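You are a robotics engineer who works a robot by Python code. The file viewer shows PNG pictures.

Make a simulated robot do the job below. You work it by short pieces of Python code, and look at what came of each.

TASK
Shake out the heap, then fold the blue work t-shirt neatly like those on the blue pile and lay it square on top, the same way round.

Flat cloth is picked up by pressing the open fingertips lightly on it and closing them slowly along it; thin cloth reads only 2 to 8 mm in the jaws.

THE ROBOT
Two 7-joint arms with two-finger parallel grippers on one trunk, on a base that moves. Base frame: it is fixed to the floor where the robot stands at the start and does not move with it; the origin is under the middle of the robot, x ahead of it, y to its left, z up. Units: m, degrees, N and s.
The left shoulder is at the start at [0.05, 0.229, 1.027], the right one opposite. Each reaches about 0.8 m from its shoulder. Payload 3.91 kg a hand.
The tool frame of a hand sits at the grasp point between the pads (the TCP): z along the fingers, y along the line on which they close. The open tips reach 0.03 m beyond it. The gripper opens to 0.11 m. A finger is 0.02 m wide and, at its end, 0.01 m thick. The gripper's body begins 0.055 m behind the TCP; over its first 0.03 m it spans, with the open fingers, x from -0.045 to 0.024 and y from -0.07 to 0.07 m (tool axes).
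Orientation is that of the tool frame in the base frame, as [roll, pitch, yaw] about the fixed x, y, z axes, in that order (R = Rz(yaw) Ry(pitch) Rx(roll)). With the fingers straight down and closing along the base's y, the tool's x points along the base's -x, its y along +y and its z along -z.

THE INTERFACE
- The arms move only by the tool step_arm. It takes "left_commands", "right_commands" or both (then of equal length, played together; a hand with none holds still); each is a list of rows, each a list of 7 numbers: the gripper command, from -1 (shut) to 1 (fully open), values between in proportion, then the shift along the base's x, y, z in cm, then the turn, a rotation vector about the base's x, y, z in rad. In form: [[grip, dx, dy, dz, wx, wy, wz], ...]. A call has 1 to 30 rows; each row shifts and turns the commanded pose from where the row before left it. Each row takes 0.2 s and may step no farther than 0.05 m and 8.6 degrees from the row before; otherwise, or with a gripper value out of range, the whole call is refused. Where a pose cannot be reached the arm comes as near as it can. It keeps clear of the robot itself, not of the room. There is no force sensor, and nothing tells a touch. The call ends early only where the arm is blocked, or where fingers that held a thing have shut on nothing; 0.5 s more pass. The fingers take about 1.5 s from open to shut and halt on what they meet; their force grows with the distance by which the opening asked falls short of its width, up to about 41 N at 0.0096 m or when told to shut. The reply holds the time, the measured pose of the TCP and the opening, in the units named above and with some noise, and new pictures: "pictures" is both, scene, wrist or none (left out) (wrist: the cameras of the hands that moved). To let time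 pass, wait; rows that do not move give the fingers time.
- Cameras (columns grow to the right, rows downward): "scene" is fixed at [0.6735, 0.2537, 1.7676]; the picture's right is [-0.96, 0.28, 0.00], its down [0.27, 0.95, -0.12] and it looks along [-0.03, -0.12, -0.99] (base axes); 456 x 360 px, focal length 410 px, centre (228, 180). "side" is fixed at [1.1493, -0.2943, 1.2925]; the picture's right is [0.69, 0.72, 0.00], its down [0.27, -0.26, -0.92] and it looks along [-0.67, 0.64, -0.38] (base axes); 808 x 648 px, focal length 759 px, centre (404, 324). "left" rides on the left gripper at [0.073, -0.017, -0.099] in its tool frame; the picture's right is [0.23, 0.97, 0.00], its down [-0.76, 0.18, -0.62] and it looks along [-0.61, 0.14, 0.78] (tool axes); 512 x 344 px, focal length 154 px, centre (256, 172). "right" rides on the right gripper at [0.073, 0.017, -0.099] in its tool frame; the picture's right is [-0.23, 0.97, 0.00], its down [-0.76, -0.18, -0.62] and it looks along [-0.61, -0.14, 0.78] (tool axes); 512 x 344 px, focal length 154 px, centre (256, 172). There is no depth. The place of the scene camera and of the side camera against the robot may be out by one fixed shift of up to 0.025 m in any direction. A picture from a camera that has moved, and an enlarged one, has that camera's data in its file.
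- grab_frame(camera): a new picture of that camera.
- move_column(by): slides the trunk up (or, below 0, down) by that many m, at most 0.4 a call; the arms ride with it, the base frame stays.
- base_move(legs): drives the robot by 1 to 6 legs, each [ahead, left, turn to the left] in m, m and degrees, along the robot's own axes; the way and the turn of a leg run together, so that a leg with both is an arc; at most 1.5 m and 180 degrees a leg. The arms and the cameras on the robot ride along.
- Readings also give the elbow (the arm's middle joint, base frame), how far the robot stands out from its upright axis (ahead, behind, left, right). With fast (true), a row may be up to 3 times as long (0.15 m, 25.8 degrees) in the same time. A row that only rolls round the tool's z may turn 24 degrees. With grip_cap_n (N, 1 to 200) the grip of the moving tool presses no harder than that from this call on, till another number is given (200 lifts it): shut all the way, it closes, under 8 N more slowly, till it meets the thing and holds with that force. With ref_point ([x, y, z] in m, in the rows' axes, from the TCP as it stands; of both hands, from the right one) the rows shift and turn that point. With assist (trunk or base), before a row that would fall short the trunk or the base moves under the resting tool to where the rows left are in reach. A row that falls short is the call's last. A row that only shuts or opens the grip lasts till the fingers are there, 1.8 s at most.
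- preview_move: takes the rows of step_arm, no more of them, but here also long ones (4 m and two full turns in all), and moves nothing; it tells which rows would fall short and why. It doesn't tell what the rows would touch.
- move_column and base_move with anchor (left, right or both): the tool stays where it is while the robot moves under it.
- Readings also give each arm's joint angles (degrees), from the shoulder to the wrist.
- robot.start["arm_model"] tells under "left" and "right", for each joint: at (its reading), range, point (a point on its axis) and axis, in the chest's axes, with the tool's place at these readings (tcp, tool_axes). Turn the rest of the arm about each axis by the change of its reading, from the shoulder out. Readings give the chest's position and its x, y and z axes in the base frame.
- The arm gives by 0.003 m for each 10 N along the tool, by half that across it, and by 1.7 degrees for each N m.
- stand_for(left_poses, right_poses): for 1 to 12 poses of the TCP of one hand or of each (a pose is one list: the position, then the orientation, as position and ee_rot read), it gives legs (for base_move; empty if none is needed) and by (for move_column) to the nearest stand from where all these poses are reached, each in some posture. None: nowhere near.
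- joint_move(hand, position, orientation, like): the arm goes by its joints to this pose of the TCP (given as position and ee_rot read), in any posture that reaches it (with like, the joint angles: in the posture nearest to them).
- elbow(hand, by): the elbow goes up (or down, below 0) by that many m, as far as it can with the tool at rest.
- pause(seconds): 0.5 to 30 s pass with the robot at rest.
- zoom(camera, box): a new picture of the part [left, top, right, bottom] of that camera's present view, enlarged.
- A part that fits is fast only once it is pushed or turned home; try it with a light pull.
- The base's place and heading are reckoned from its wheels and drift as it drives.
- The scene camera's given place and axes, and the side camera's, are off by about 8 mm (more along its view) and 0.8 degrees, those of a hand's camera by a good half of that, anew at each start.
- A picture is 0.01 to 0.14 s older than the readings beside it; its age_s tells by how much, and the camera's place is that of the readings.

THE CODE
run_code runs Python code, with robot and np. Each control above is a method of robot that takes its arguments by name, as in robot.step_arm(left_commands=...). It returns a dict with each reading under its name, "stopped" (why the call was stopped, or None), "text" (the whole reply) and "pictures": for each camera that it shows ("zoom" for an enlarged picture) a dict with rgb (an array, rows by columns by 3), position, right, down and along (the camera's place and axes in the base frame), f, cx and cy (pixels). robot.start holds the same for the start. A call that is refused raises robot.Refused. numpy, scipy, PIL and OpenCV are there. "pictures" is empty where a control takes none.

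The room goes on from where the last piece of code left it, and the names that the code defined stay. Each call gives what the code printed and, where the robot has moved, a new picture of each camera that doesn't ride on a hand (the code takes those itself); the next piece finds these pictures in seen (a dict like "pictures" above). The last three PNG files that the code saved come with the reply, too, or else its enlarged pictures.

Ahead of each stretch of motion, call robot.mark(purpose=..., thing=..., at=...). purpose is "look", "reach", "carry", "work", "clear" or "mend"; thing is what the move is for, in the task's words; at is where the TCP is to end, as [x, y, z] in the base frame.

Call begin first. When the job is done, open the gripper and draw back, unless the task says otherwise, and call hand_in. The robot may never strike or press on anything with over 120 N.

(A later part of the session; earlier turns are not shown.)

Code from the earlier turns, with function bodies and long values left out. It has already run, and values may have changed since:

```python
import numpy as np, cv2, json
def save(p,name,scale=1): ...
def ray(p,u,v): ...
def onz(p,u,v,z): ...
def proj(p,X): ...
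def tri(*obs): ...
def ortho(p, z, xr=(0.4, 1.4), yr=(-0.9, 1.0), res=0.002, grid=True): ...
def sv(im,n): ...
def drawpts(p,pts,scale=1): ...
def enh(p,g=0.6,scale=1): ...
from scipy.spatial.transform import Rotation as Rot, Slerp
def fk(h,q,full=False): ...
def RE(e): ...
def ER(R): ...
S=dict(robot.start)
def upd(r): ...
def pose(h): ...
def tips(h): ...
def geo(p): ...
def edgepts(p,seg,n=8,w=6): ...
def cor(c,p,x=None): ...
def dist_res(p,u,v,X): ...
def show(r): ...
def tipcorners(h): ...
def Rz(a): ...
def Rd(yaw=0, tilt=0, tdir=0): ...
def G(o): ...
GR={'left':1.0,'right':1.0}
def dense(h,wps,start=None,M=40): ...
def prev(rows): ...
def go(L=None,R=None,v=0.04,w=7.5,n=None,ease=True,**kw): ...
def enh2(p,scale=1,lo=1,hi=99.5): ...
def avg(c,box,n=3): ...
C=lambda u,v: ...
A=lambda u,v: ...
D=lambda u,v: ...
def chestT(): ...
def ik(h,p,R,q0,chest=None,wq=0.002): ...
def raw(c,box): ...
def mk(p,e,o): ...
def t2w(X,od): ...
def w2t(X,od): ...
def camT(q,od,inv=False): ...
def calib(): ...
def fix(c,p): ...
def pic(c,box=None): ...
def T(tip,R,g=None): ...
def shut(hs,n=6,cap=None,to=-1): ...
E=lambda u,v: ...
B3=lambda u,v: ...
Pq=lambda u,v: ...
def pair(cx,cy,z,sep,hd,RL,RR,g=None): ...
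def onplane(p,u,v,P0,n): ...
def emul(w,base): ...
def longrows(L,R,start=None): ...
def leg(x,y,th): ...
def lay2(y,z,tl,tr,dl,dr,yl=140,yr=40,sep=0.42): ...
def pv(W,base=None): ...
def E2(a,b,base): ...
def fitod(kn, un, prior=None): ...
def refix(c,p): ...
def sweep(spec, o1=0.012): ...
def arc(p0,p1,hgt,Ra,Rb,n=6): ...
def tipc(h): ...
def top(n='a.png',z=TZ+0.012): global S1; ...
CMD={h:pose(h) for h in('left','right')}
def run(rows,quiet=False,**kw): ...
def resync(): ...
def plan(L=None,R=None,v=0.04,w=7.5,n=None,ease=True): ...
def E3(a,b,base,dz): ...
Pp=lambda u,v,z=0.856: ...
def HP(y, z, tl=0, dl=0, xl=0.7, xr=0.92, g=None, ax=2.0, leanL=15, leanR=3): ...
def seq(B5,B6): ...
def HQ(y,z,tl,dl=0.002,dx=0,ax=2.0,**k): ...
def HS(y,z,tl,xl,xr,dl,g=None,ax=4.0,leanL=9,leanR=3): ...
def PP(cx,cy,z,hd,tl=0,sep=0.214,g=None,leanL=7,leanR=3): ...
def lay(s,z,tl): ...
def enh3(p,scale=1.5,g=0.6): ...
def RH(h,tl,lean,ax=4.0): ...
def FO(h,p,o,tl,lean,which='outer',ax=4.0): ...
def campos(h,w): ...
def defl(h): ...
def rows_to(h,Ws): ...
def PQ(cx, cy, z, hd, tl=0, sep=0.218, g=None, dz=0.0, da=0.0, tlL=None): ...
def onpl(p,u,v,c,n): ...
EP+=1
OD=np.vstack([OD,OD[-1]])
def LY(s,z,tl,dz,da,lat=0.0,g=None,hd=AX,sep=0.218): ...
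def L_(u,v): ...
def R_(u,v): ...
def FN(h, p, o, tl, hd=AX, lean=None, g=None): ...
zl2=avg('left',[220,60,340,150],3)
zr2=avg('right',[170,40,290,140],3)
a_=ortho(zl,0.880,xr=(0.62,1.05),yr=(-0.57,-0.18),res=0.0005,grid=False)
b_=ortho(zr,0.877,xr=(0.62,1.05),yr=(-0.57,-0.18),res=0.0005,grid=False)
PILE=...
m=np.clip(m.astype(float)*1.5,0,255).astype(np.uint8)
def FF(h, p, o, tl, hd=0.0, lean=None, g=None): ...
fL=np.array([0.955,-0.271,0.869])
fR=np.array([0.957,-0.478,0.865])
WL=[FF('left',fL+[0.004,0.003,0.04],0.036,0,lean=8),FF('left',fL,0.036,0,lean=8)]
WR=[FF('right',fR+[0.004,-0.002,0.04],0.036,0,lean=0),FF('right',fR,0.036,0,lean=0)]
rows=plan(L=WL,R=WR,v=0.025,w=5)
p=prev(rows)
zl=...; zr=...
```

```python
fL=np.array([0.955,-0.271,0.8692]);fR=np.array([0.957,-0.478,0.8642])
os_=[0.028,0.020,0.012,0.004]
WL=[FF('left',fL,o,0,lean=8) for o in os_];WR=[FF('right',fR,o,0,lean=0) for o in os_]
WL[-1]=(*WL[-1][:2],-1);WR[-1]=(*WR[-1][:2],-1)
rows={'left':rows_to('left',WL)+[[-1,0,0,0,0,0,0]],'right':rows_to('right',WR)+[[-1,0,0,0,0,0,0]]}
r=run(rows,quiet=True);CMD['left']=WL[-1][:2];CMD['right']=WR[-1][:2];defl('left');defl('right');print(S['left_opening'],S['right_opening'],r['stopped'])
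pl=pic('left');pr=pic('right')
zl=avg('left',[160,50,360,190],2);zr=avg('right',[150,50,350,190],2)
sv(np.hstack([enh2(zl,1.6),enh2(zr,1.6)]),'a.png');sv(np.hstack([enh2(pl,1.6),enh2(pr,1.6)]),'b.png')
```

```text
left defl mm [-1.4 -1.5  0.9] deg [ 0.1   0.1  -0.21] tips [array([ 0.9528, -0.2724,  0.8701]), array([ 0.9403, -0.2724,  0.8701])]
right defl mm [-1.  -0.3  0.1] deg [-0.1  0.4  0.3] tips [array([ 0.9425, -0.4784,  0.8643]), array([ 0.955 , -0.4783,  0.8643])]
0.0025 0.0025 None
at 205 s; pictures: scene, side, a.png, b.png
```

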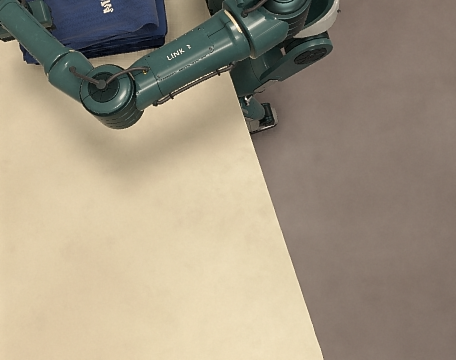

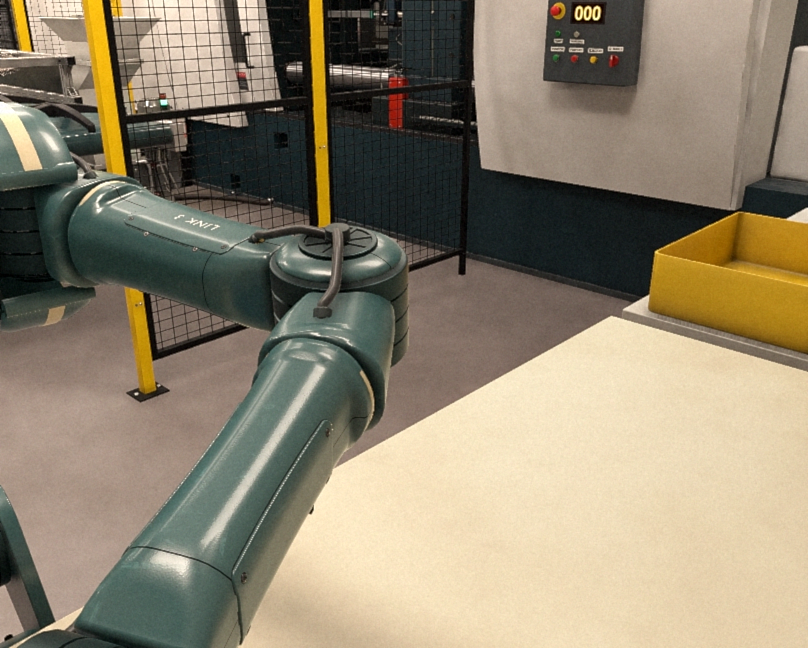

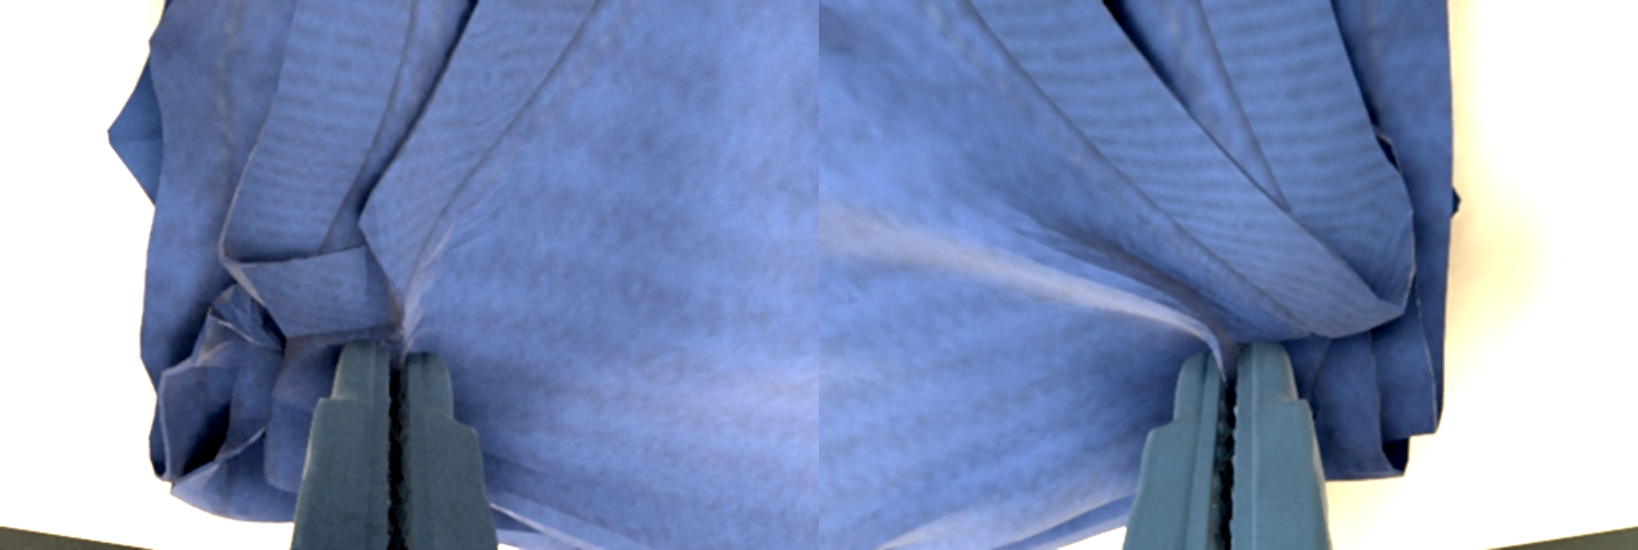

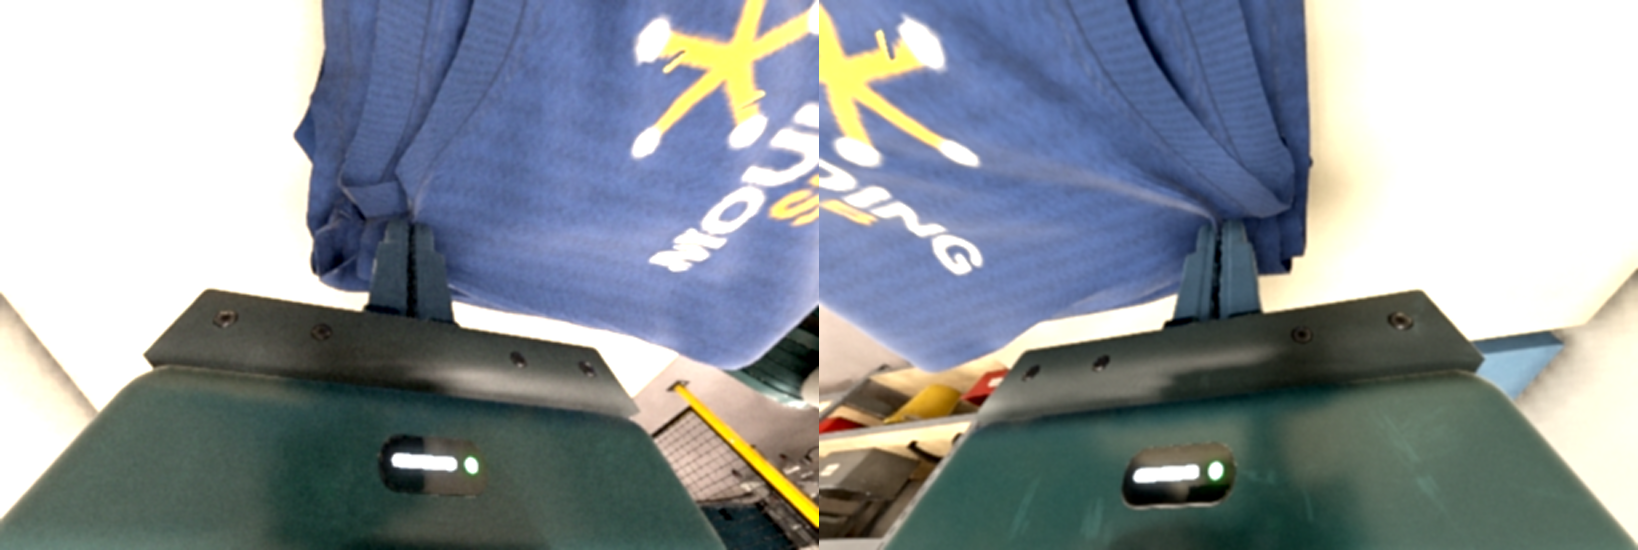

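```python
WL=[FF('left',fL+d,0.004,0,lean=8,g=-1) for d in([0.002,0,0.012],[0.016,-0.002,0.014])]
WR=[FF('right',fR+d,0.004,0,lean=0,g=-1) for d in([0.002,0,0.012],[0.012,-0.004,0.014])]
r=go(L=WL,R=WR,v=0.008,quiet=True);CMD['left']=WL[-1][:2];CMD['right']=WR[-1][:2];print(S['left_opening'],S['right_opening'],r['stopped'])
pl=pic('left');pr=pic('right')
zl=avg('left',[160,50,360,190],2);zr=avg('right',[150,50,350,190],2)
sv(np.hstack([enh2(zl,1.6),enh2(zr,1.6)]),'a.png')
def omap(pl,pr,name,zl_=0.880,zr_=0.877,split=-0.375):
    a_=ortho(pl,zl_,xr=(0.62,1.05),yr=(-0.57,-0.18),res=0.0005,grid=False);b_=ortho(pr,zr_,xr=(0.62,1.05),yr=(-0.57,-0.18),res=0.0005,grid=False)
    c=int((-0.18-split)/0.0005);m=a_.copy();m[:,c:]=b_[:,c:];m=np.clip(m.astype(float)*1.5,0,255).astype(np.uint8)
    cv2.polylines(m,[np.array([[(-0.18-y)/0.0005,(1.05-x)/0.0005] for x,y in PILE],np.int32)],True,(255,0,0),1);sv(m,name)
omap(pl,pr,'c.png')
zs=avg('scene',[0,0,180,80],3);sv(enh2(zs,2.5),'b.png')
```

```text
0.0025 0.0025 None
at 207 s; pictures: scene, side, a.png, c.png, b.png
```

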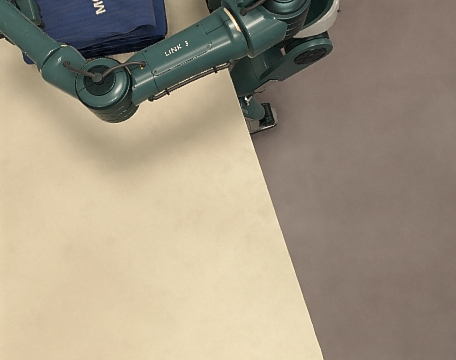

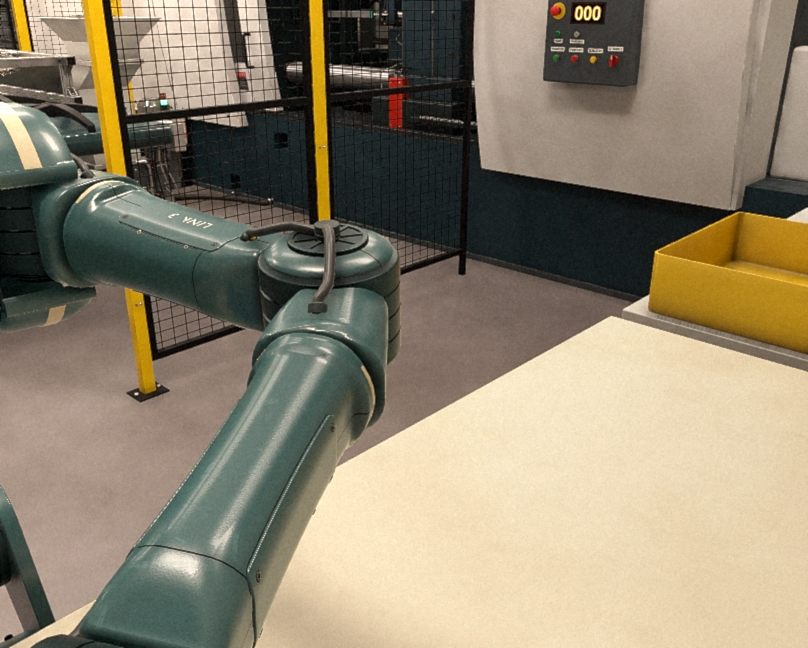

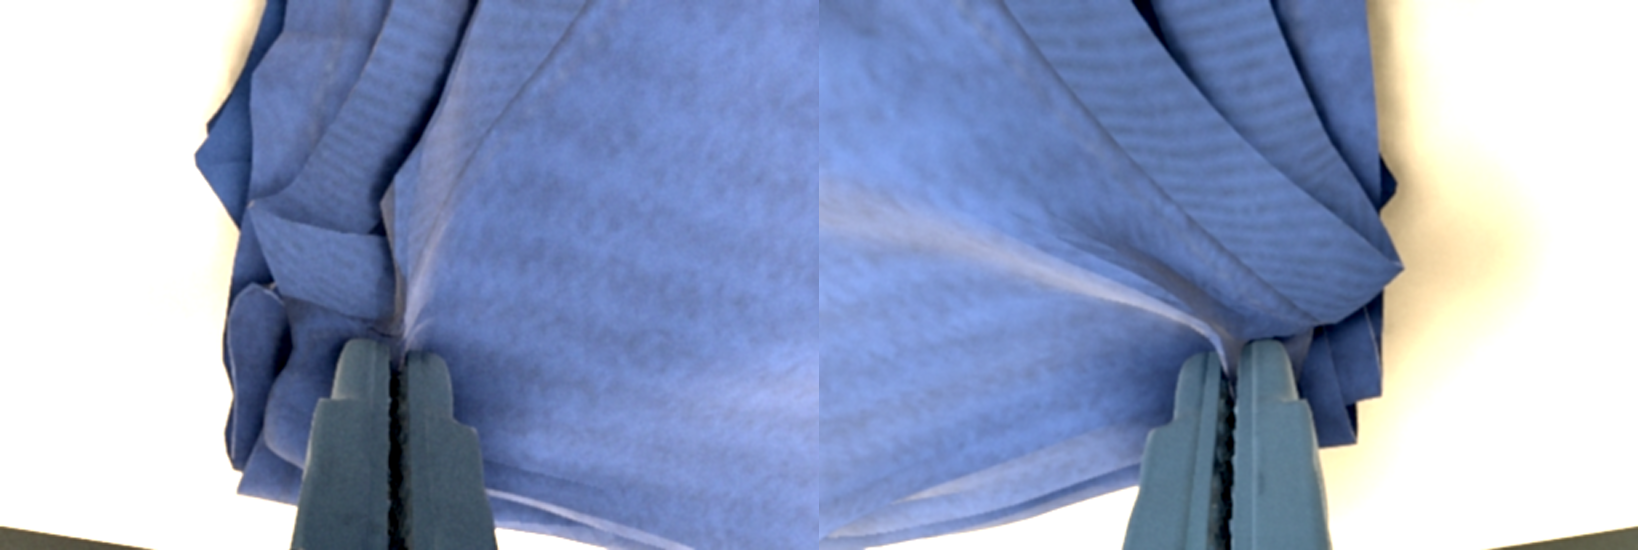

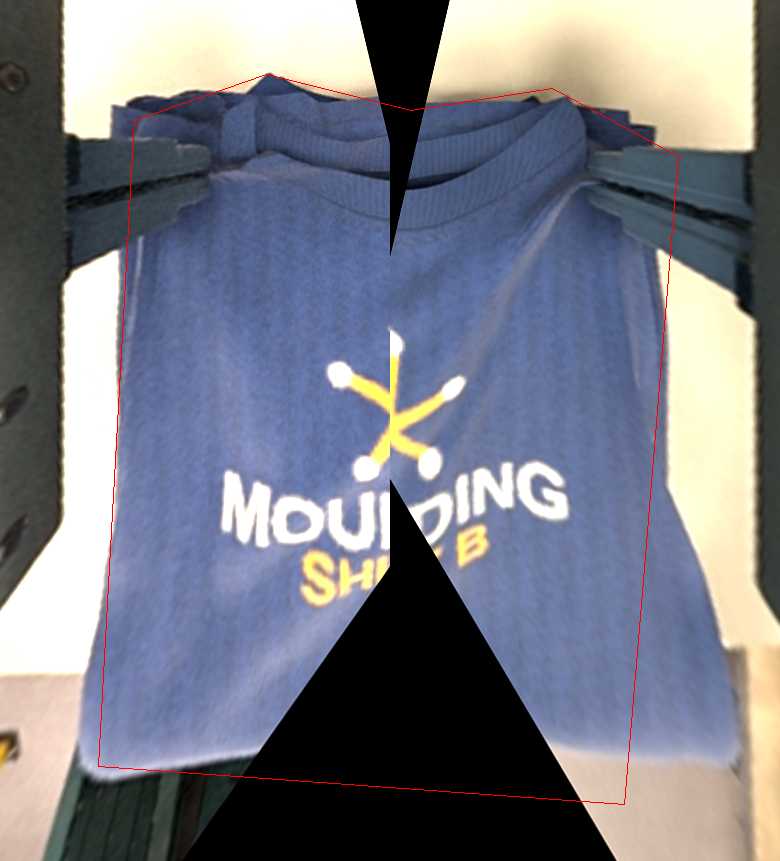

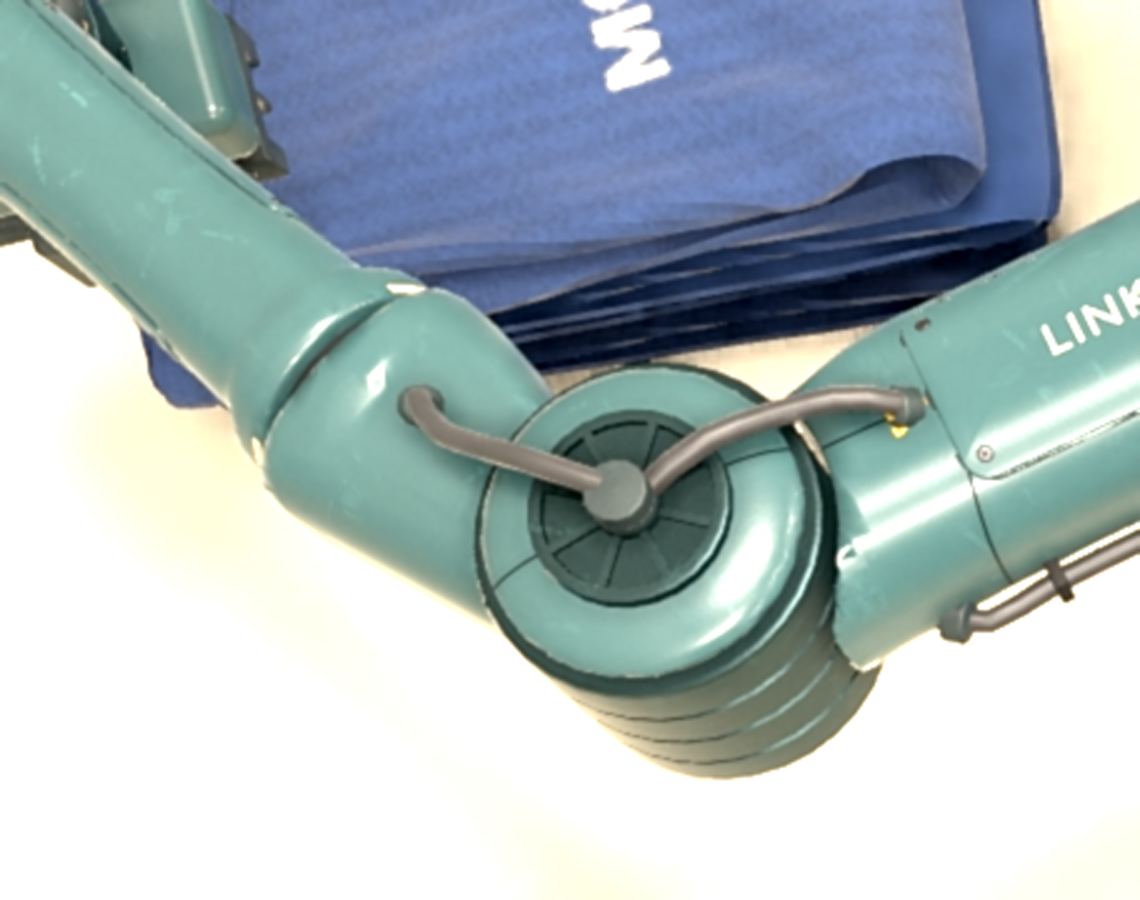

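```python
nL=fL+[0.016-0.014,-0.002,0.014];nR=fR+[0.012-0.014,-0.004,0.014]
WL=[FN('left',nL+d,o,0,hd=0,lean=8) for d,o in(([0.002,0,0.001],0.022),([0.005,0,0.006],0.04))]
WR=[FN('right',nR+d,o,0,hd=0,lean=0) for d,o in(([0.002,0,0.001],0.022),([0.005,0,0.006],0.04))]
r1={'left':rows_to('left',WL),'right':rows_to('right',WR)}
sav=dict(CMD);CMD['left']=WL[-1][:2];CMD['right']=WR[-1][:2];gs=dict(GR);GR['left']=GR['right']=G(0.04)
WL2=[FN('left',[0.955,-0.270,0.93],0.05,0,hd=0,lean=8),FN('left',[0.87,-0.262,0.985],0.055,0,hd=0,lean=7),FN('left',[0.76,-0.255,0.99],0.055,0,hd=0,lean=7)]
WR2=[FN('right',[0.953,-0.484,0.93],0.05,0,hd=0,lean=0),FN('right',[0.87,-0.487,0.985],0.055,0,hd=0,lean=2),FN('right',[0.76,-0.49,0.99],0.055,0,hd=0,lean=3)]
r2=plan(L=WL2,R=WR2,v=0.035,w=5);CMD.update(sav);GR.update(gs)
rows={h:r1[h]+r2[h] for h in r1};p=prev(rows);print(len(rows['left']),[round(x[0],2) for x in rows['left']])
if 'every row' in p['text']:
    robot.mark(purpose='clear',thing='shoulders of the folded blue work t-shirt',at=[float(v) for v in WL2[-1][0]])
    r=run(rows)
    pl=avg('left',[0,0,512,344],2);pr=avg('right',[0,0,512,344],2)
    sv(np.hstack([enh2(pl,1.6),enh2(pr,1.6)]),'a.png');omap(pl,pr,'c.png')
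    zs=avg('scene',[0,0,180,80],3);sv(enh2(zs,2.5),'b.png')
```

```text
every row is in reach
11 [-0.6, -0.27, -0.21, -0.09, -0.06, -0.03, -0.0, 0.0, 0.0, 0.0, 0.0]
stopped: None | t 210.5
left [0.7928, -0.2521, 1.0192] [179.9, -7.1, -90.2] open 0.0536 q [101.0, 35.3, -88.9, 115.8, -78.1, 85.7, -4.2] elb [0.753, 0.0689, 1.189]
right [0.7922, -0.4893, 1.0203] [-179.9, 3.2, 90.1] open 0.053 q [129.4, 36.9, -123.4, 114.6, -65.5, 74.9, -30.4] elb [0.63, -0.7171, 1.294]
base [0.41, -0.2963, -5.1] chest [0.4096, -0.2948, 1.1384]
at 211 s; pictures: scene, side, a.png, c.png, b.png
```

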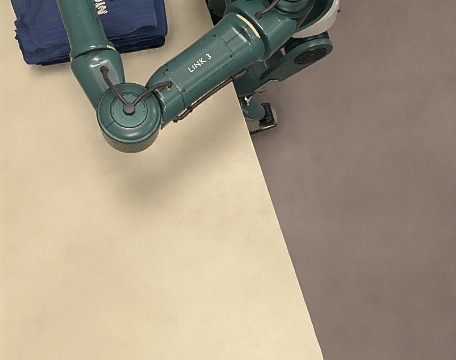

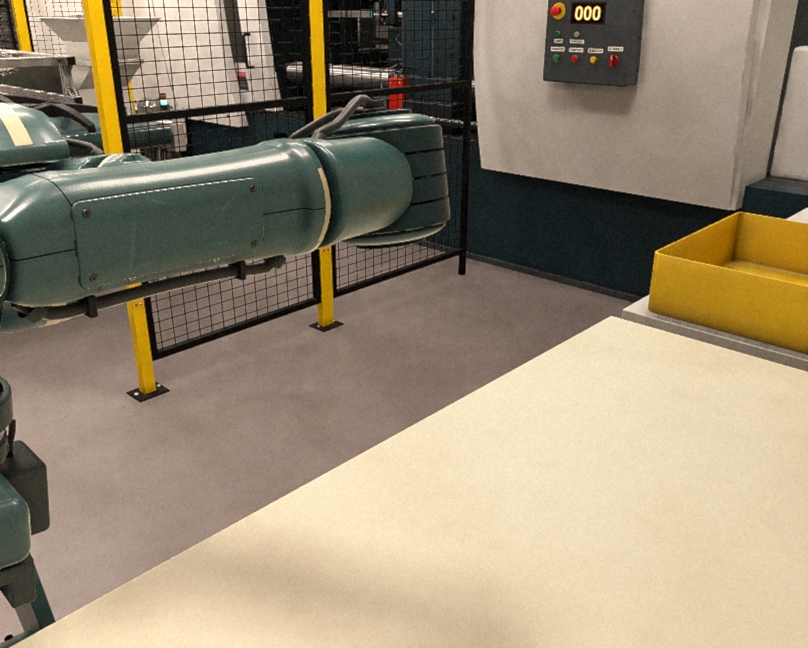

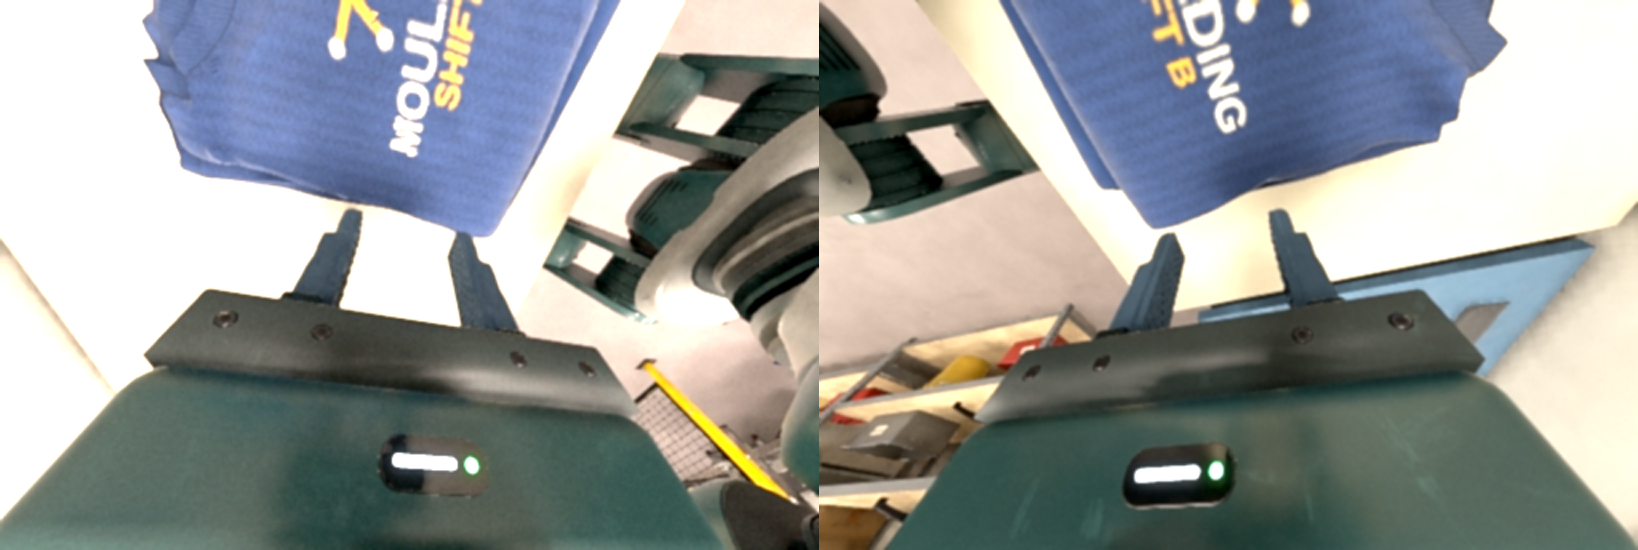

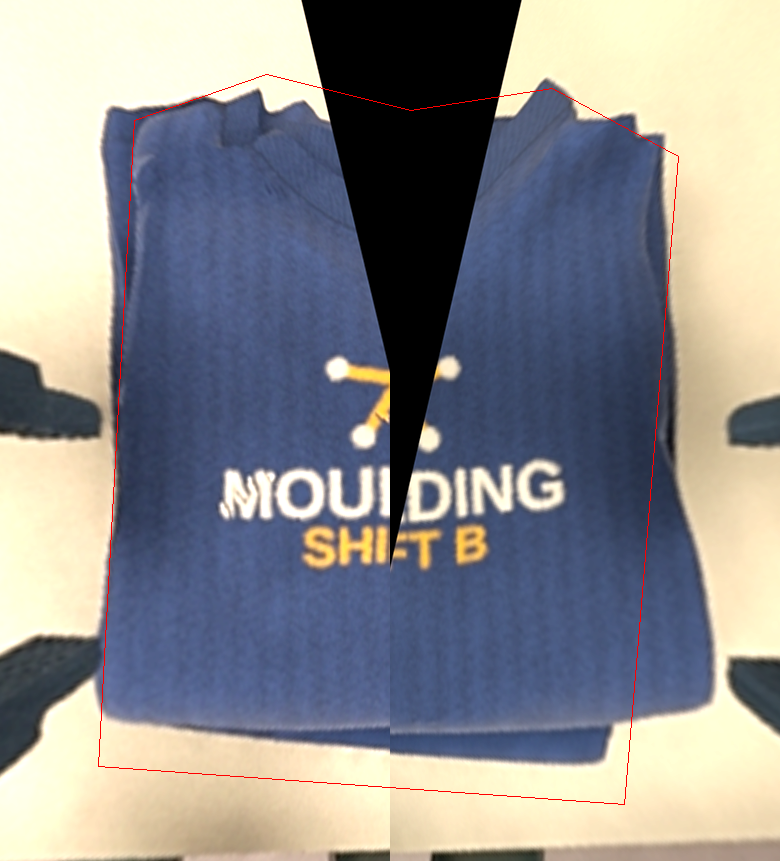

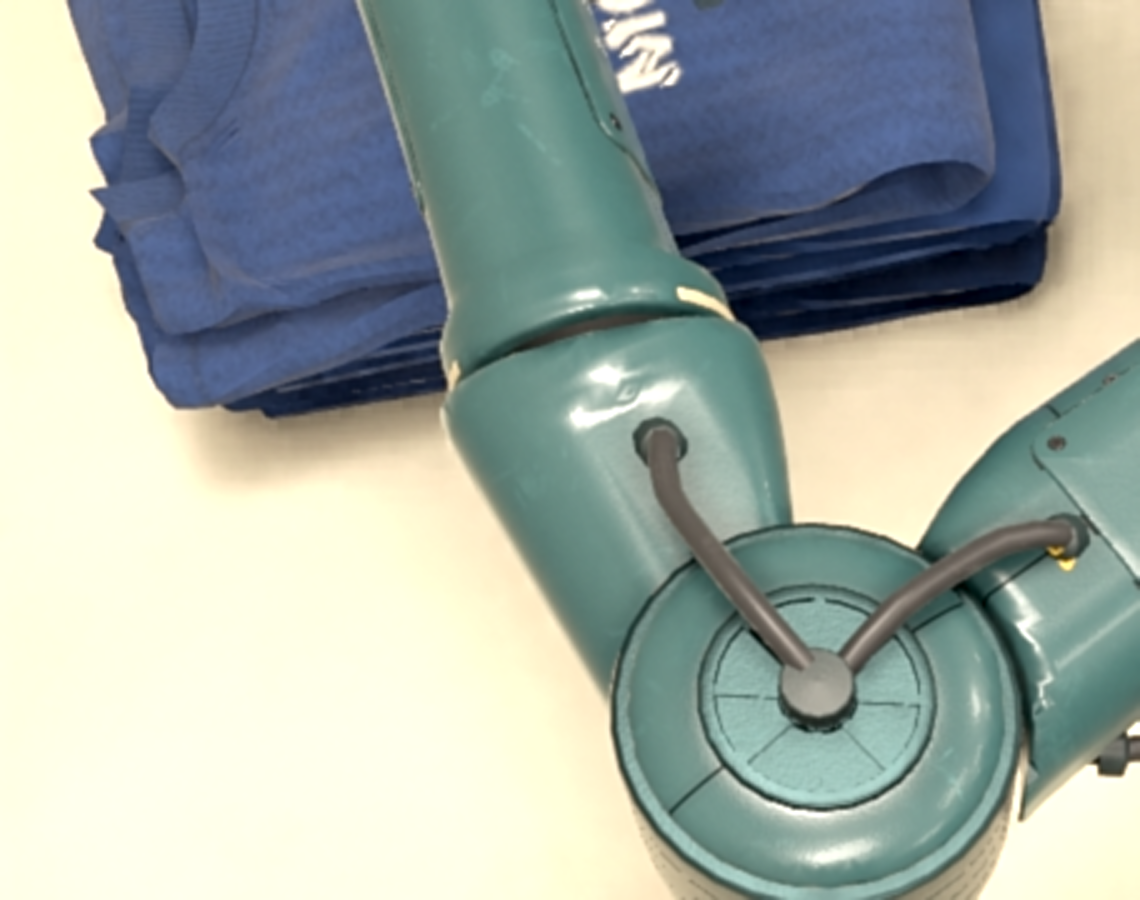

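```python
zrA=avg('right',[130,40,330,175],3);zlA=avg('left',[200,40,400,175],3)
sv(np.hstack([enh2(zlA,1.6),enh2(zrA,1.6)]),'b.png')
tA=[tipc('left'),tipc('right')]
B=(0.315,-0.288,-5.1)
def EP_(w): return emul(w,B)
seq=[(FF('left',[0.725,-0.257,0.872],0.045,10,hd=0),FF('right',[0.73,-0.475,0.868],0.045,10,hd=0)),(FF('left',[0.725,-0.257,0.872],0.01,22,hd=0),FF('right',[0.73,-0.475,0.868],0.01,22,hd=0)),(FF('left',[0.71,-0.24,0.885],0.01,22,hd=-6),FF('right',[0.695,-0.458,0.885],0.01,22,hd=-6))]
if pv([(EP_(a),EP_(b)) for a,b in seq]):
    robot.mark(purpose='mend',thing='fold edge of the blue work t-shirt',at=[0.70,-0.245,1.02])
    r=upd(robot.base_move(legs=[[-0.095,0,0]]));show(r);resync();EP+=1;OD=np.vstack([OD,OD[-1]])
    zrB=avg('right',[170,40,370,175],3);zlB=avg('left',[140,40,340,175],3)
    sv(np.hstack([enh2(zlB,1.6),enh2(zrB,1.6)]),'a.png')
    pl=avg('left',[0,0,512,344],2);pr=avg('right',[0,0,512,344],2);omap(pl,pr,'c.png')
```

```text
every row is in reach
stopped: None | t 211.9
left [0.6994, -0.2449, 1.0193] [180.0, -7.1, -90.3] open 0.0536 q [101.0, 35.3, -88.9, 115.8, -78.1, 85.7, -4.2] elb [0.6599, 0.0761, 1.1891]
right [0.6983, -0.4819, 1.0199] [-179.9, 3.2, 90.0] open 0.053 q [129.3, 36.8, -123.3, 114.5, -65.6, 74.8, -30.4] elb [0.536, -0.709, 1.294]
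base [0.318, -0.2889, -5.2] chest [0.316, -0.287, 1.1386]
at 212 s; pictures: scene, side, b.png, a.png, c.png
```

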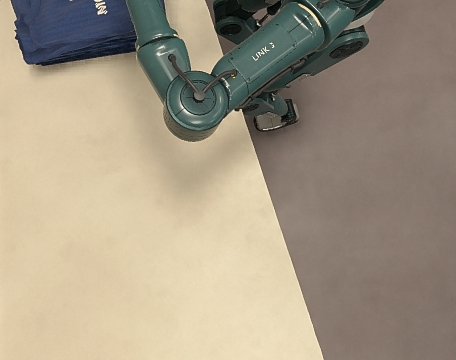

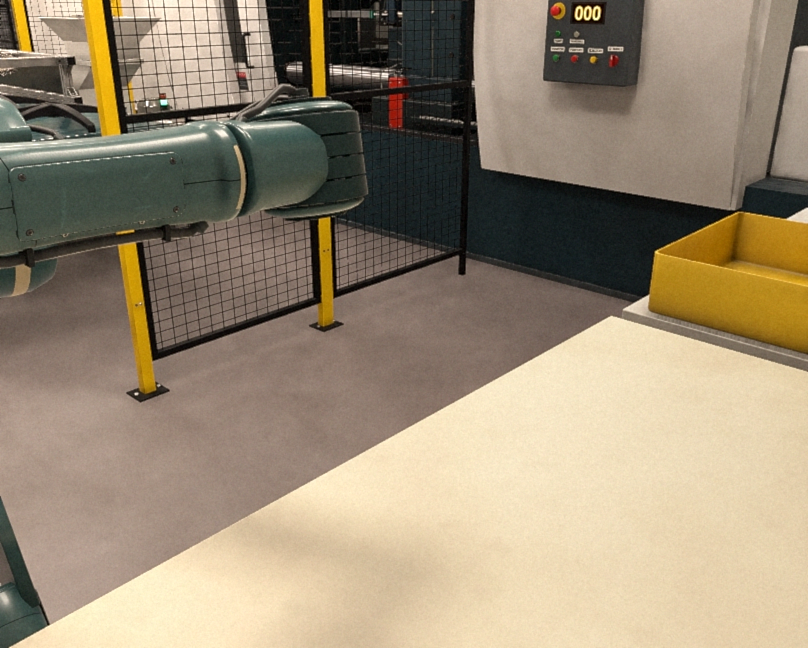

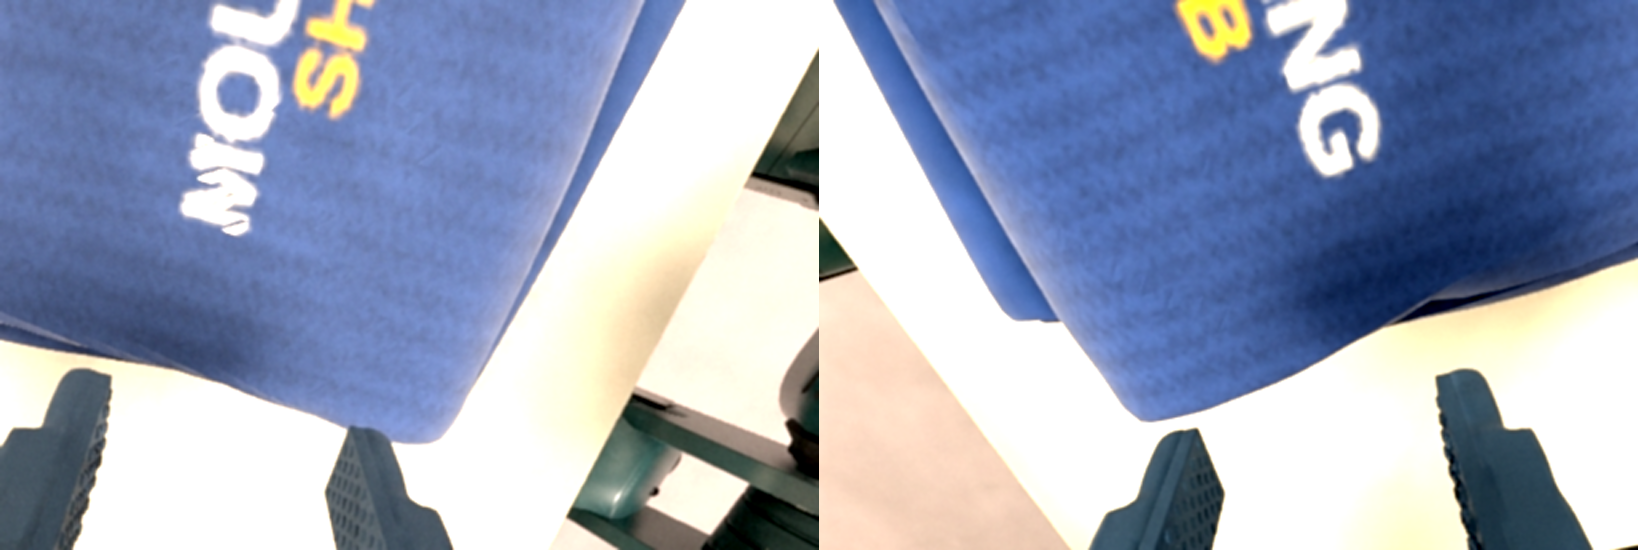

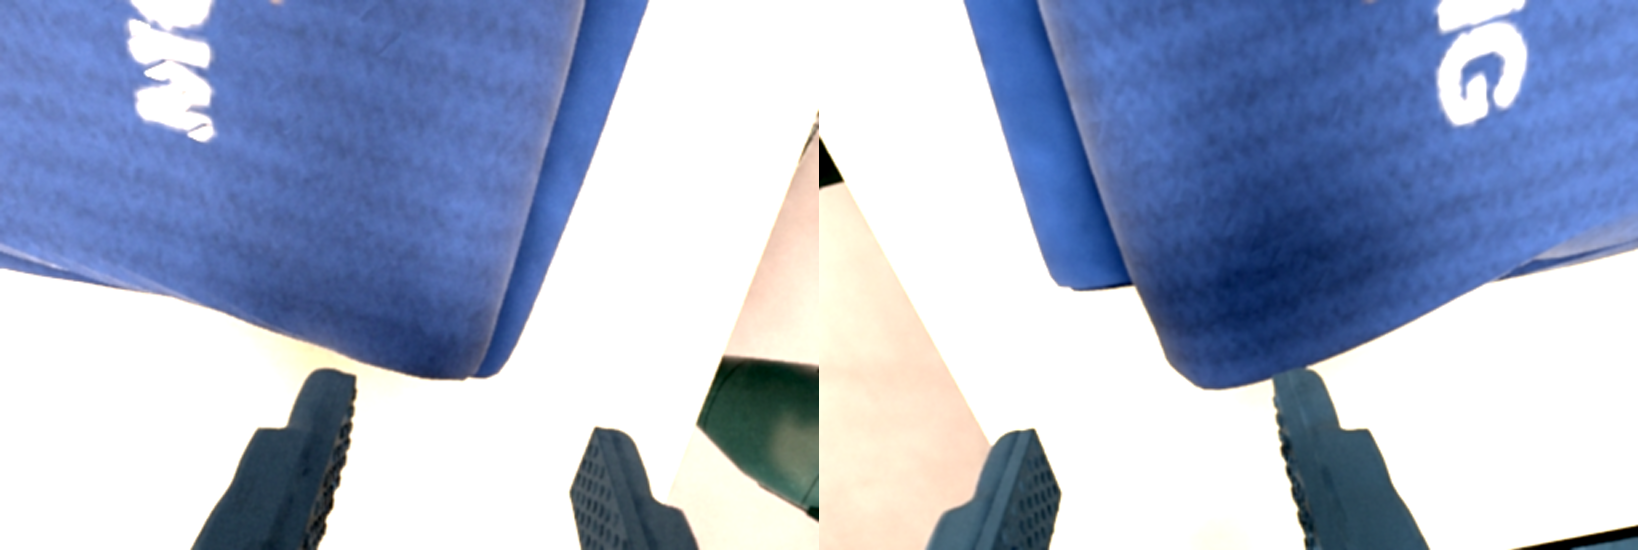

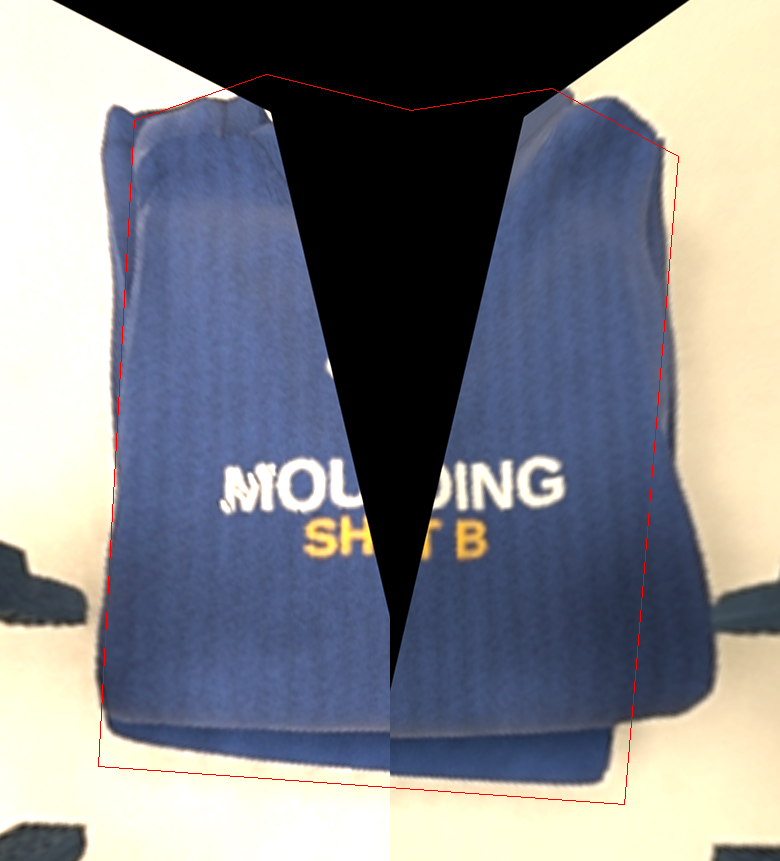

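```python
def A_(p,u,v): return (p,(u-819 if u>819 else u)/1.6,v/1.6)
for n,a,b in[('R corner',A_(zrA,1150,420),A_(zrB,1205,385)),('pile R corner',A_(zrA,1008,314),A_(zrB,1056,281)),('G',A_(zrA,1335,175),A_(zrB,1462,124)),('M',A_(zlA,238,234),A_(zlB,203,140)),('L corner',A_(zlA,430,441),A_(zlB,462,378))]:
    X,e=tri(a,b);print(n,X.round(3),e)
print('pile edge L',[onz(*A_(zlB,u,v),0.853).round(3) for u,v in[(647,0),(570,200),(505,365),(487,376)]])
print('pile edge R',[onz(*A_(zrB,u,v),0.849).round(3) for u,v in[(966,0),(1010,140),(1052,272),(1130,286)]])
print('fold L',[onz(*A_(zlB,u,v),0.875).round(3) for u,v in[(584,0),(535,200),(490,345),(465,378),(400,374)]])
print('fold R',[onz(*A_(zrB,u,v),0.871).round(3) for u,v in[(1040,0),(1085,140),(1135,280),(1170,360),(1210,388)]])
```

```text
R corner [ 0.706 -0.532  0.882] [0.0008, 0.0008]
pile R corner [ 0.652 -0.487  0.848] [0.0002, 0.0002]
G [ 0.803 -0.461  0.88 ] [0.0, 0.0]
M [ 0.795 -0.291  0.887] [0.0001, 0.0001]
L corner [ 0.697 -0.232  0.882] [0.0, 0.0]
pile edge L [array([ 0.661, -0.363,  0.853]), array([ 0.669, -0.3  ,  0.853]), array([ 0.677, -0.233,  0.853]), array([ 0.684, -0.226,  0.853])]
pile edge R [array([ 0.655, -0.396,  0.849]), array([ 0.654, -0.436,  0.849]), array([ 0.652, -0.483,  0.849]), array([ 0.682, -0.496,  0.849])]
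fold L [array([ 0.685, -0.354,  0.875]), array([ 0.685, -0.298,  0.875]), array([ 0.688, -0.245,  0.875]), array([ 0.695, -0.23 ,  0.875]), array([ 0.721, -0.226,  0.875])]
fold R [array([ 0.682, -0.402,  0.871]), array([ 0.683, -0.439,  0.871]), array([ 0.688, -0.487,  0.871]), array([ 0.693, -0.522,  0.871]), array([ 0.707, -0.539,  0.871])]
at 212 s; pictures: none, as the robot has not moved
```

```python
fL=np.array([0.724,-0.259,0.8695]);fR=np.array([0.723,-0.473,0.8648])
WL=[FF('left',fL+[-0.002,0.002,0.045],0.042,7,hd=0,lean=7),FF('left',fL,0.042,8,hd=0,lean=7)]
WR=[FF('right',fR+[-0.002,-0.002,0.045],0.042,7,hd=0,lean=1),FF('right',fR,0.042,8,hd=0,lean=1)]
print(campos('left',WL[-1])-campos('right',WR[-1]))
rows=plan(L=WL,R=WR,v=0.025,w=5);p=prev(rows);print(len(rows['left']))
if 'every row' in p['text']:
    robot.mark(purpose='mend',thing='fold edge of the blue work t-shirt',at=[float(v) for v in WL[-1][0]])
    r=run(rows,quiet=True);CMD['left']=WL[-1][:2];CMD['right']=WR[-1][:2];defl('left');defl('right')
    zl=avg('left',[160,50,360,190],2);zr=avg('right',[150,50,350,190],2)
    sv(np.hstack([enh2(zl,1.6),enh2(zr,1.6)]),'a.png')
```

```text
[-0.0003  0.082   0.0138]
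every row is in reach
7
left defl mm [-1.1 -0.4  1.3] deg [-0.17 -0.04  0.08] tips [array([ 0.7238, -0.2594,  0.871 ]), array([ 0.6706, -0.2595,  0.8635])]
right defl mm [-0.2  0.4  1.3] deg [-0.11 -0.2   0.04] tips [array([ 0.6709, -0.4727,  0.8587]), array([ 0.7235, -0.4727,  0.8663])]
at 214 s; pictures: scene, side, a.png
```

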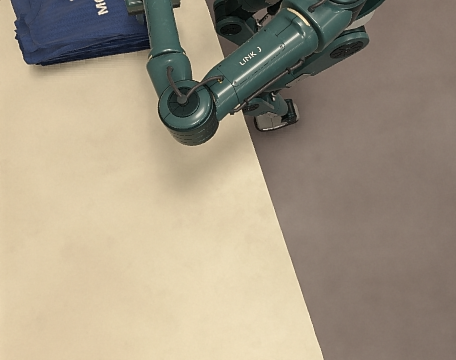

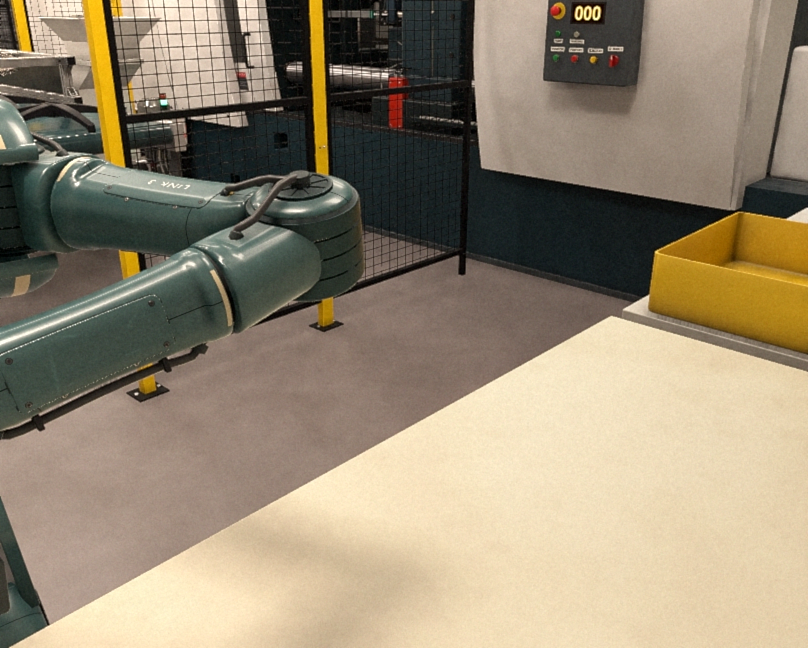

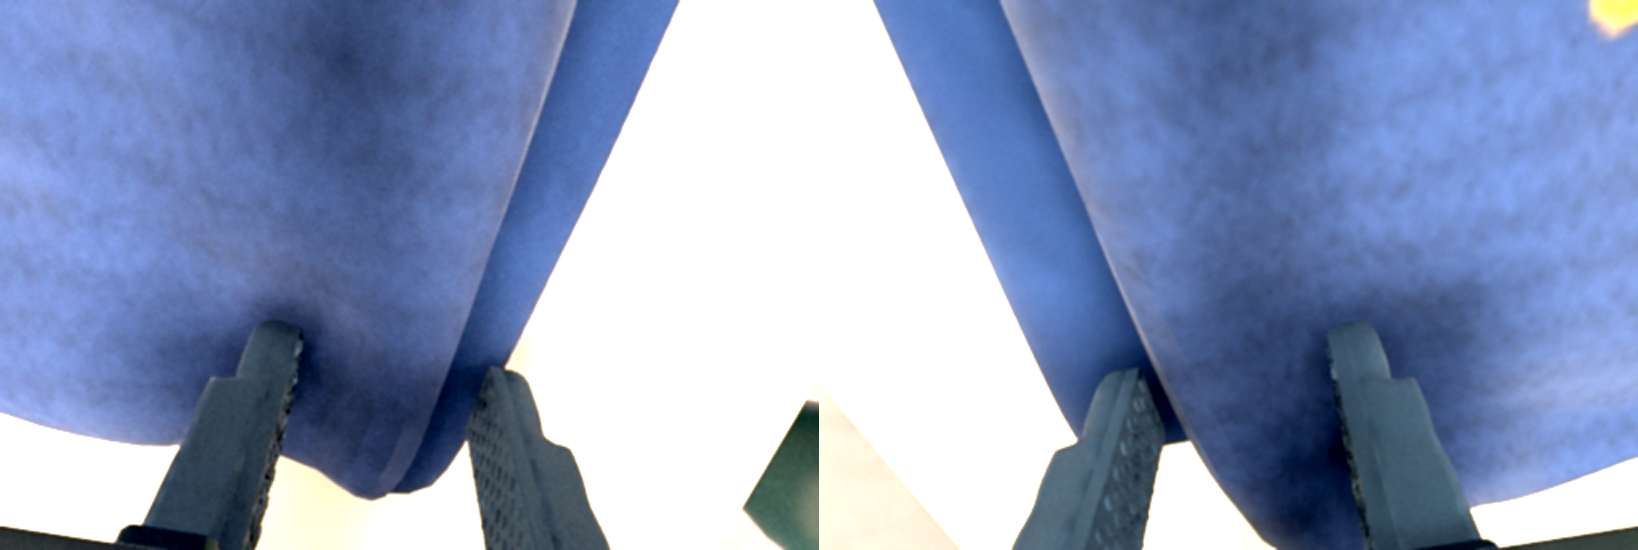

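```python
sp=[(0.034,9.4),(0.026,11.5),(0.018,15),(0.009,19)]
WL=[FF('left',fL,o,t,hd=0,lean=7) for o,t in sp];WR=[FF('right',fR,o,t,hd=0,lean=1) for o,t in sp]
WL[-1]=(*WL[-1][:2],-1);WR[-1]=(*WR[-1][:2],-1)
rows={'left':rows_to('left',WL)+[[-1,0,0,0,0,0,0]],'right':rows_to('right',WR)+[[-1,0,0,0,0,0,0]]}
r=run(rows,quiet=True);CMD['left']=WL[-1][:2];CMD['right']=WR[-1][:2];defl('left');defl('right');print(S['left_opening'],S['right_opening'],r['stopped'])
zl=avg('left',[160,50,360,190],2);zr=avg('right',[150,50,350,190],2)
sv(np.hstack([enh2(zl,1.6),enh2(zr,1.6)]),'a.png')
```

```text
left defl mm [-1.4 -0.5  2.1] deg [ 0.22  0.12 -0.03] tips [array([ 0.7222, -0.2594,  0.8715]), array([ 0.7048, -0.2593,  0.8655])]
right defl mm [0.1 0.8 3. ] deg [-0.16 -0.5   0.13] tips [array([ 0.7062, -0.4723,  0.8619]), array([ 0.7226, -0.4723,  0.8677])]
0.0084 0.0074 None
at 216 s; pictures: scene, side, a.png
```

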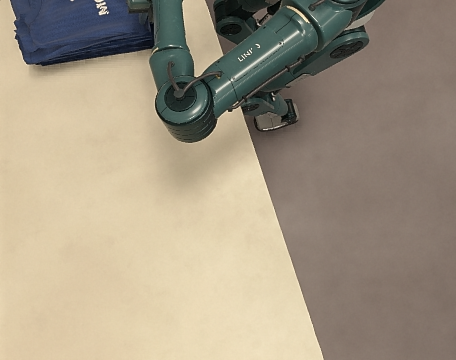

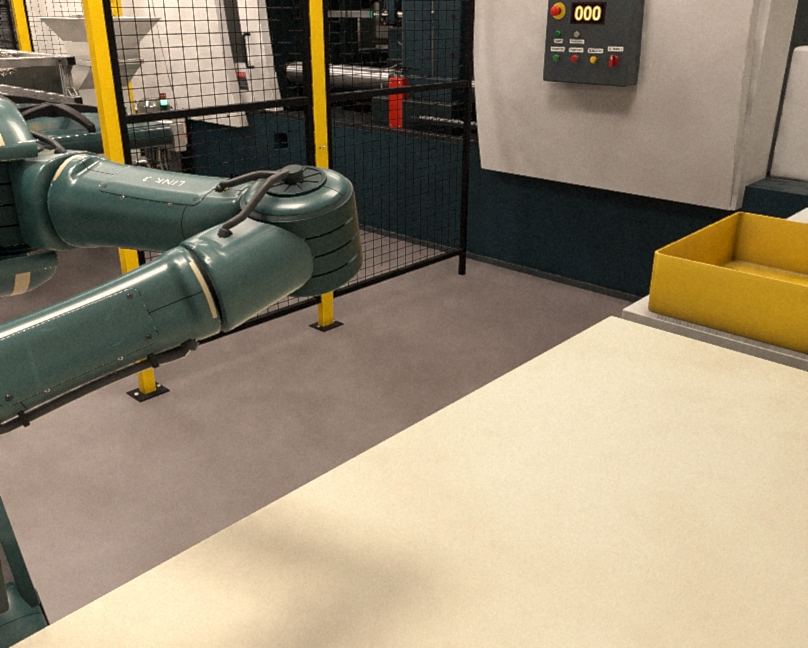

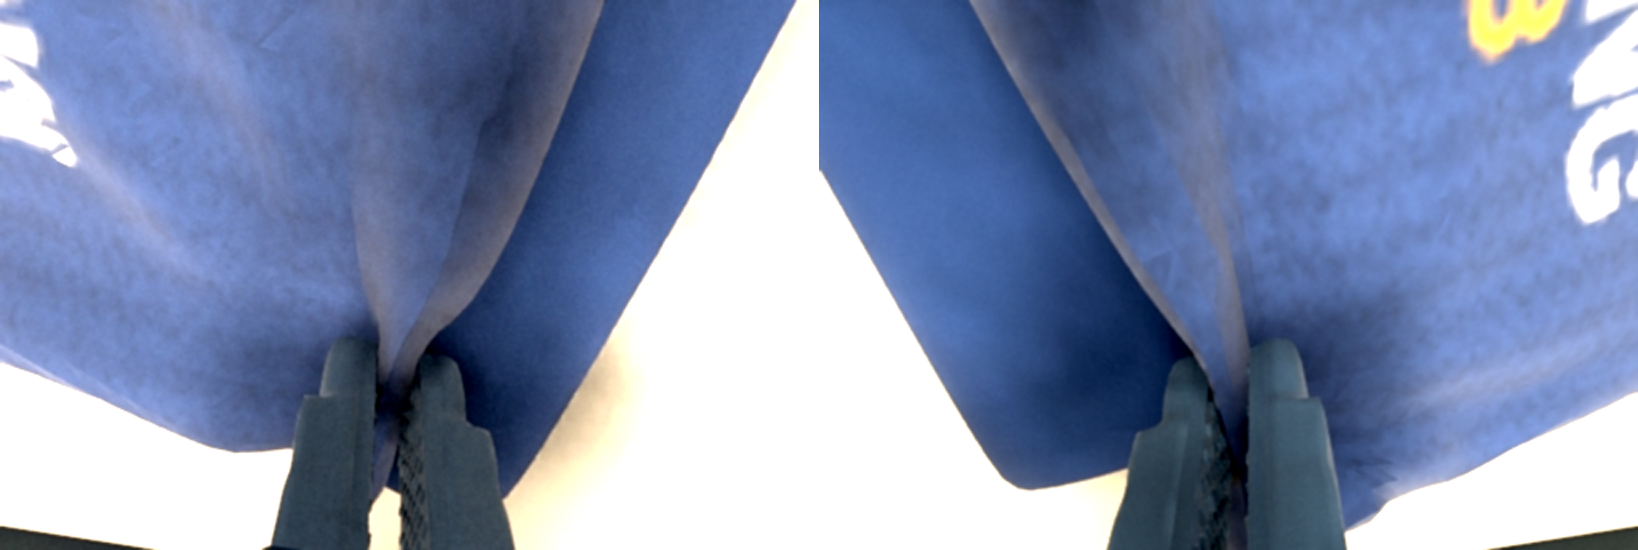

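```python
dL=np.array([-0.007,0.021,0]);dR=np.array([-0.031,0.0205,0])
def WP(f,dz,g=-1): return FF('left',fL+dL*f+[0,0,dz],0.009,19,hd=-6*f,lean=7,g=g),FF('right',fR+dR*f+[0,0,dz],0.009,19,hd=-6*f,lean=1,g=g)
W=[WP(0.05,0.015),WP(0.5,0.027),WP(1,0.022)]
rows=plan(L=[w[0] for w in W],R=[w[1] for w in W],v=0.009,w=3);p=prev(rows);print(len(rows['left']))
if 'every row' in p['text']:
    robot.mark(purpose='mend',thing='folded blue work t-shirt, squared on the pile',at=[float(v) for v in W[-1][0][0]])
    r=run(rows,quiet=True);CMD['left']=W[-1][0][:2];CMD['right']=W[-1][1][:2];print(S['left_opening'],S['right_opening'],r['stopped'])
    pl=avg('left',[0,0,512,344],2);pr=avg('right',[0,0,512,344],2)
    sv(np.hstack([enh2(pl,1.6),enh2(pr,1.6)]),'a.png');omap(pl,pr,'c.png',0.884,0.88,-0.36)
    zs=avg('scene',[0,0,180,80],3);sv(enh2(zs,2.5),'b.png')
```

```text
every row is in reach
8
0.0071 0.0071 None
at 218 s; pictures: scene, side, a.png, c.png, b.png
```

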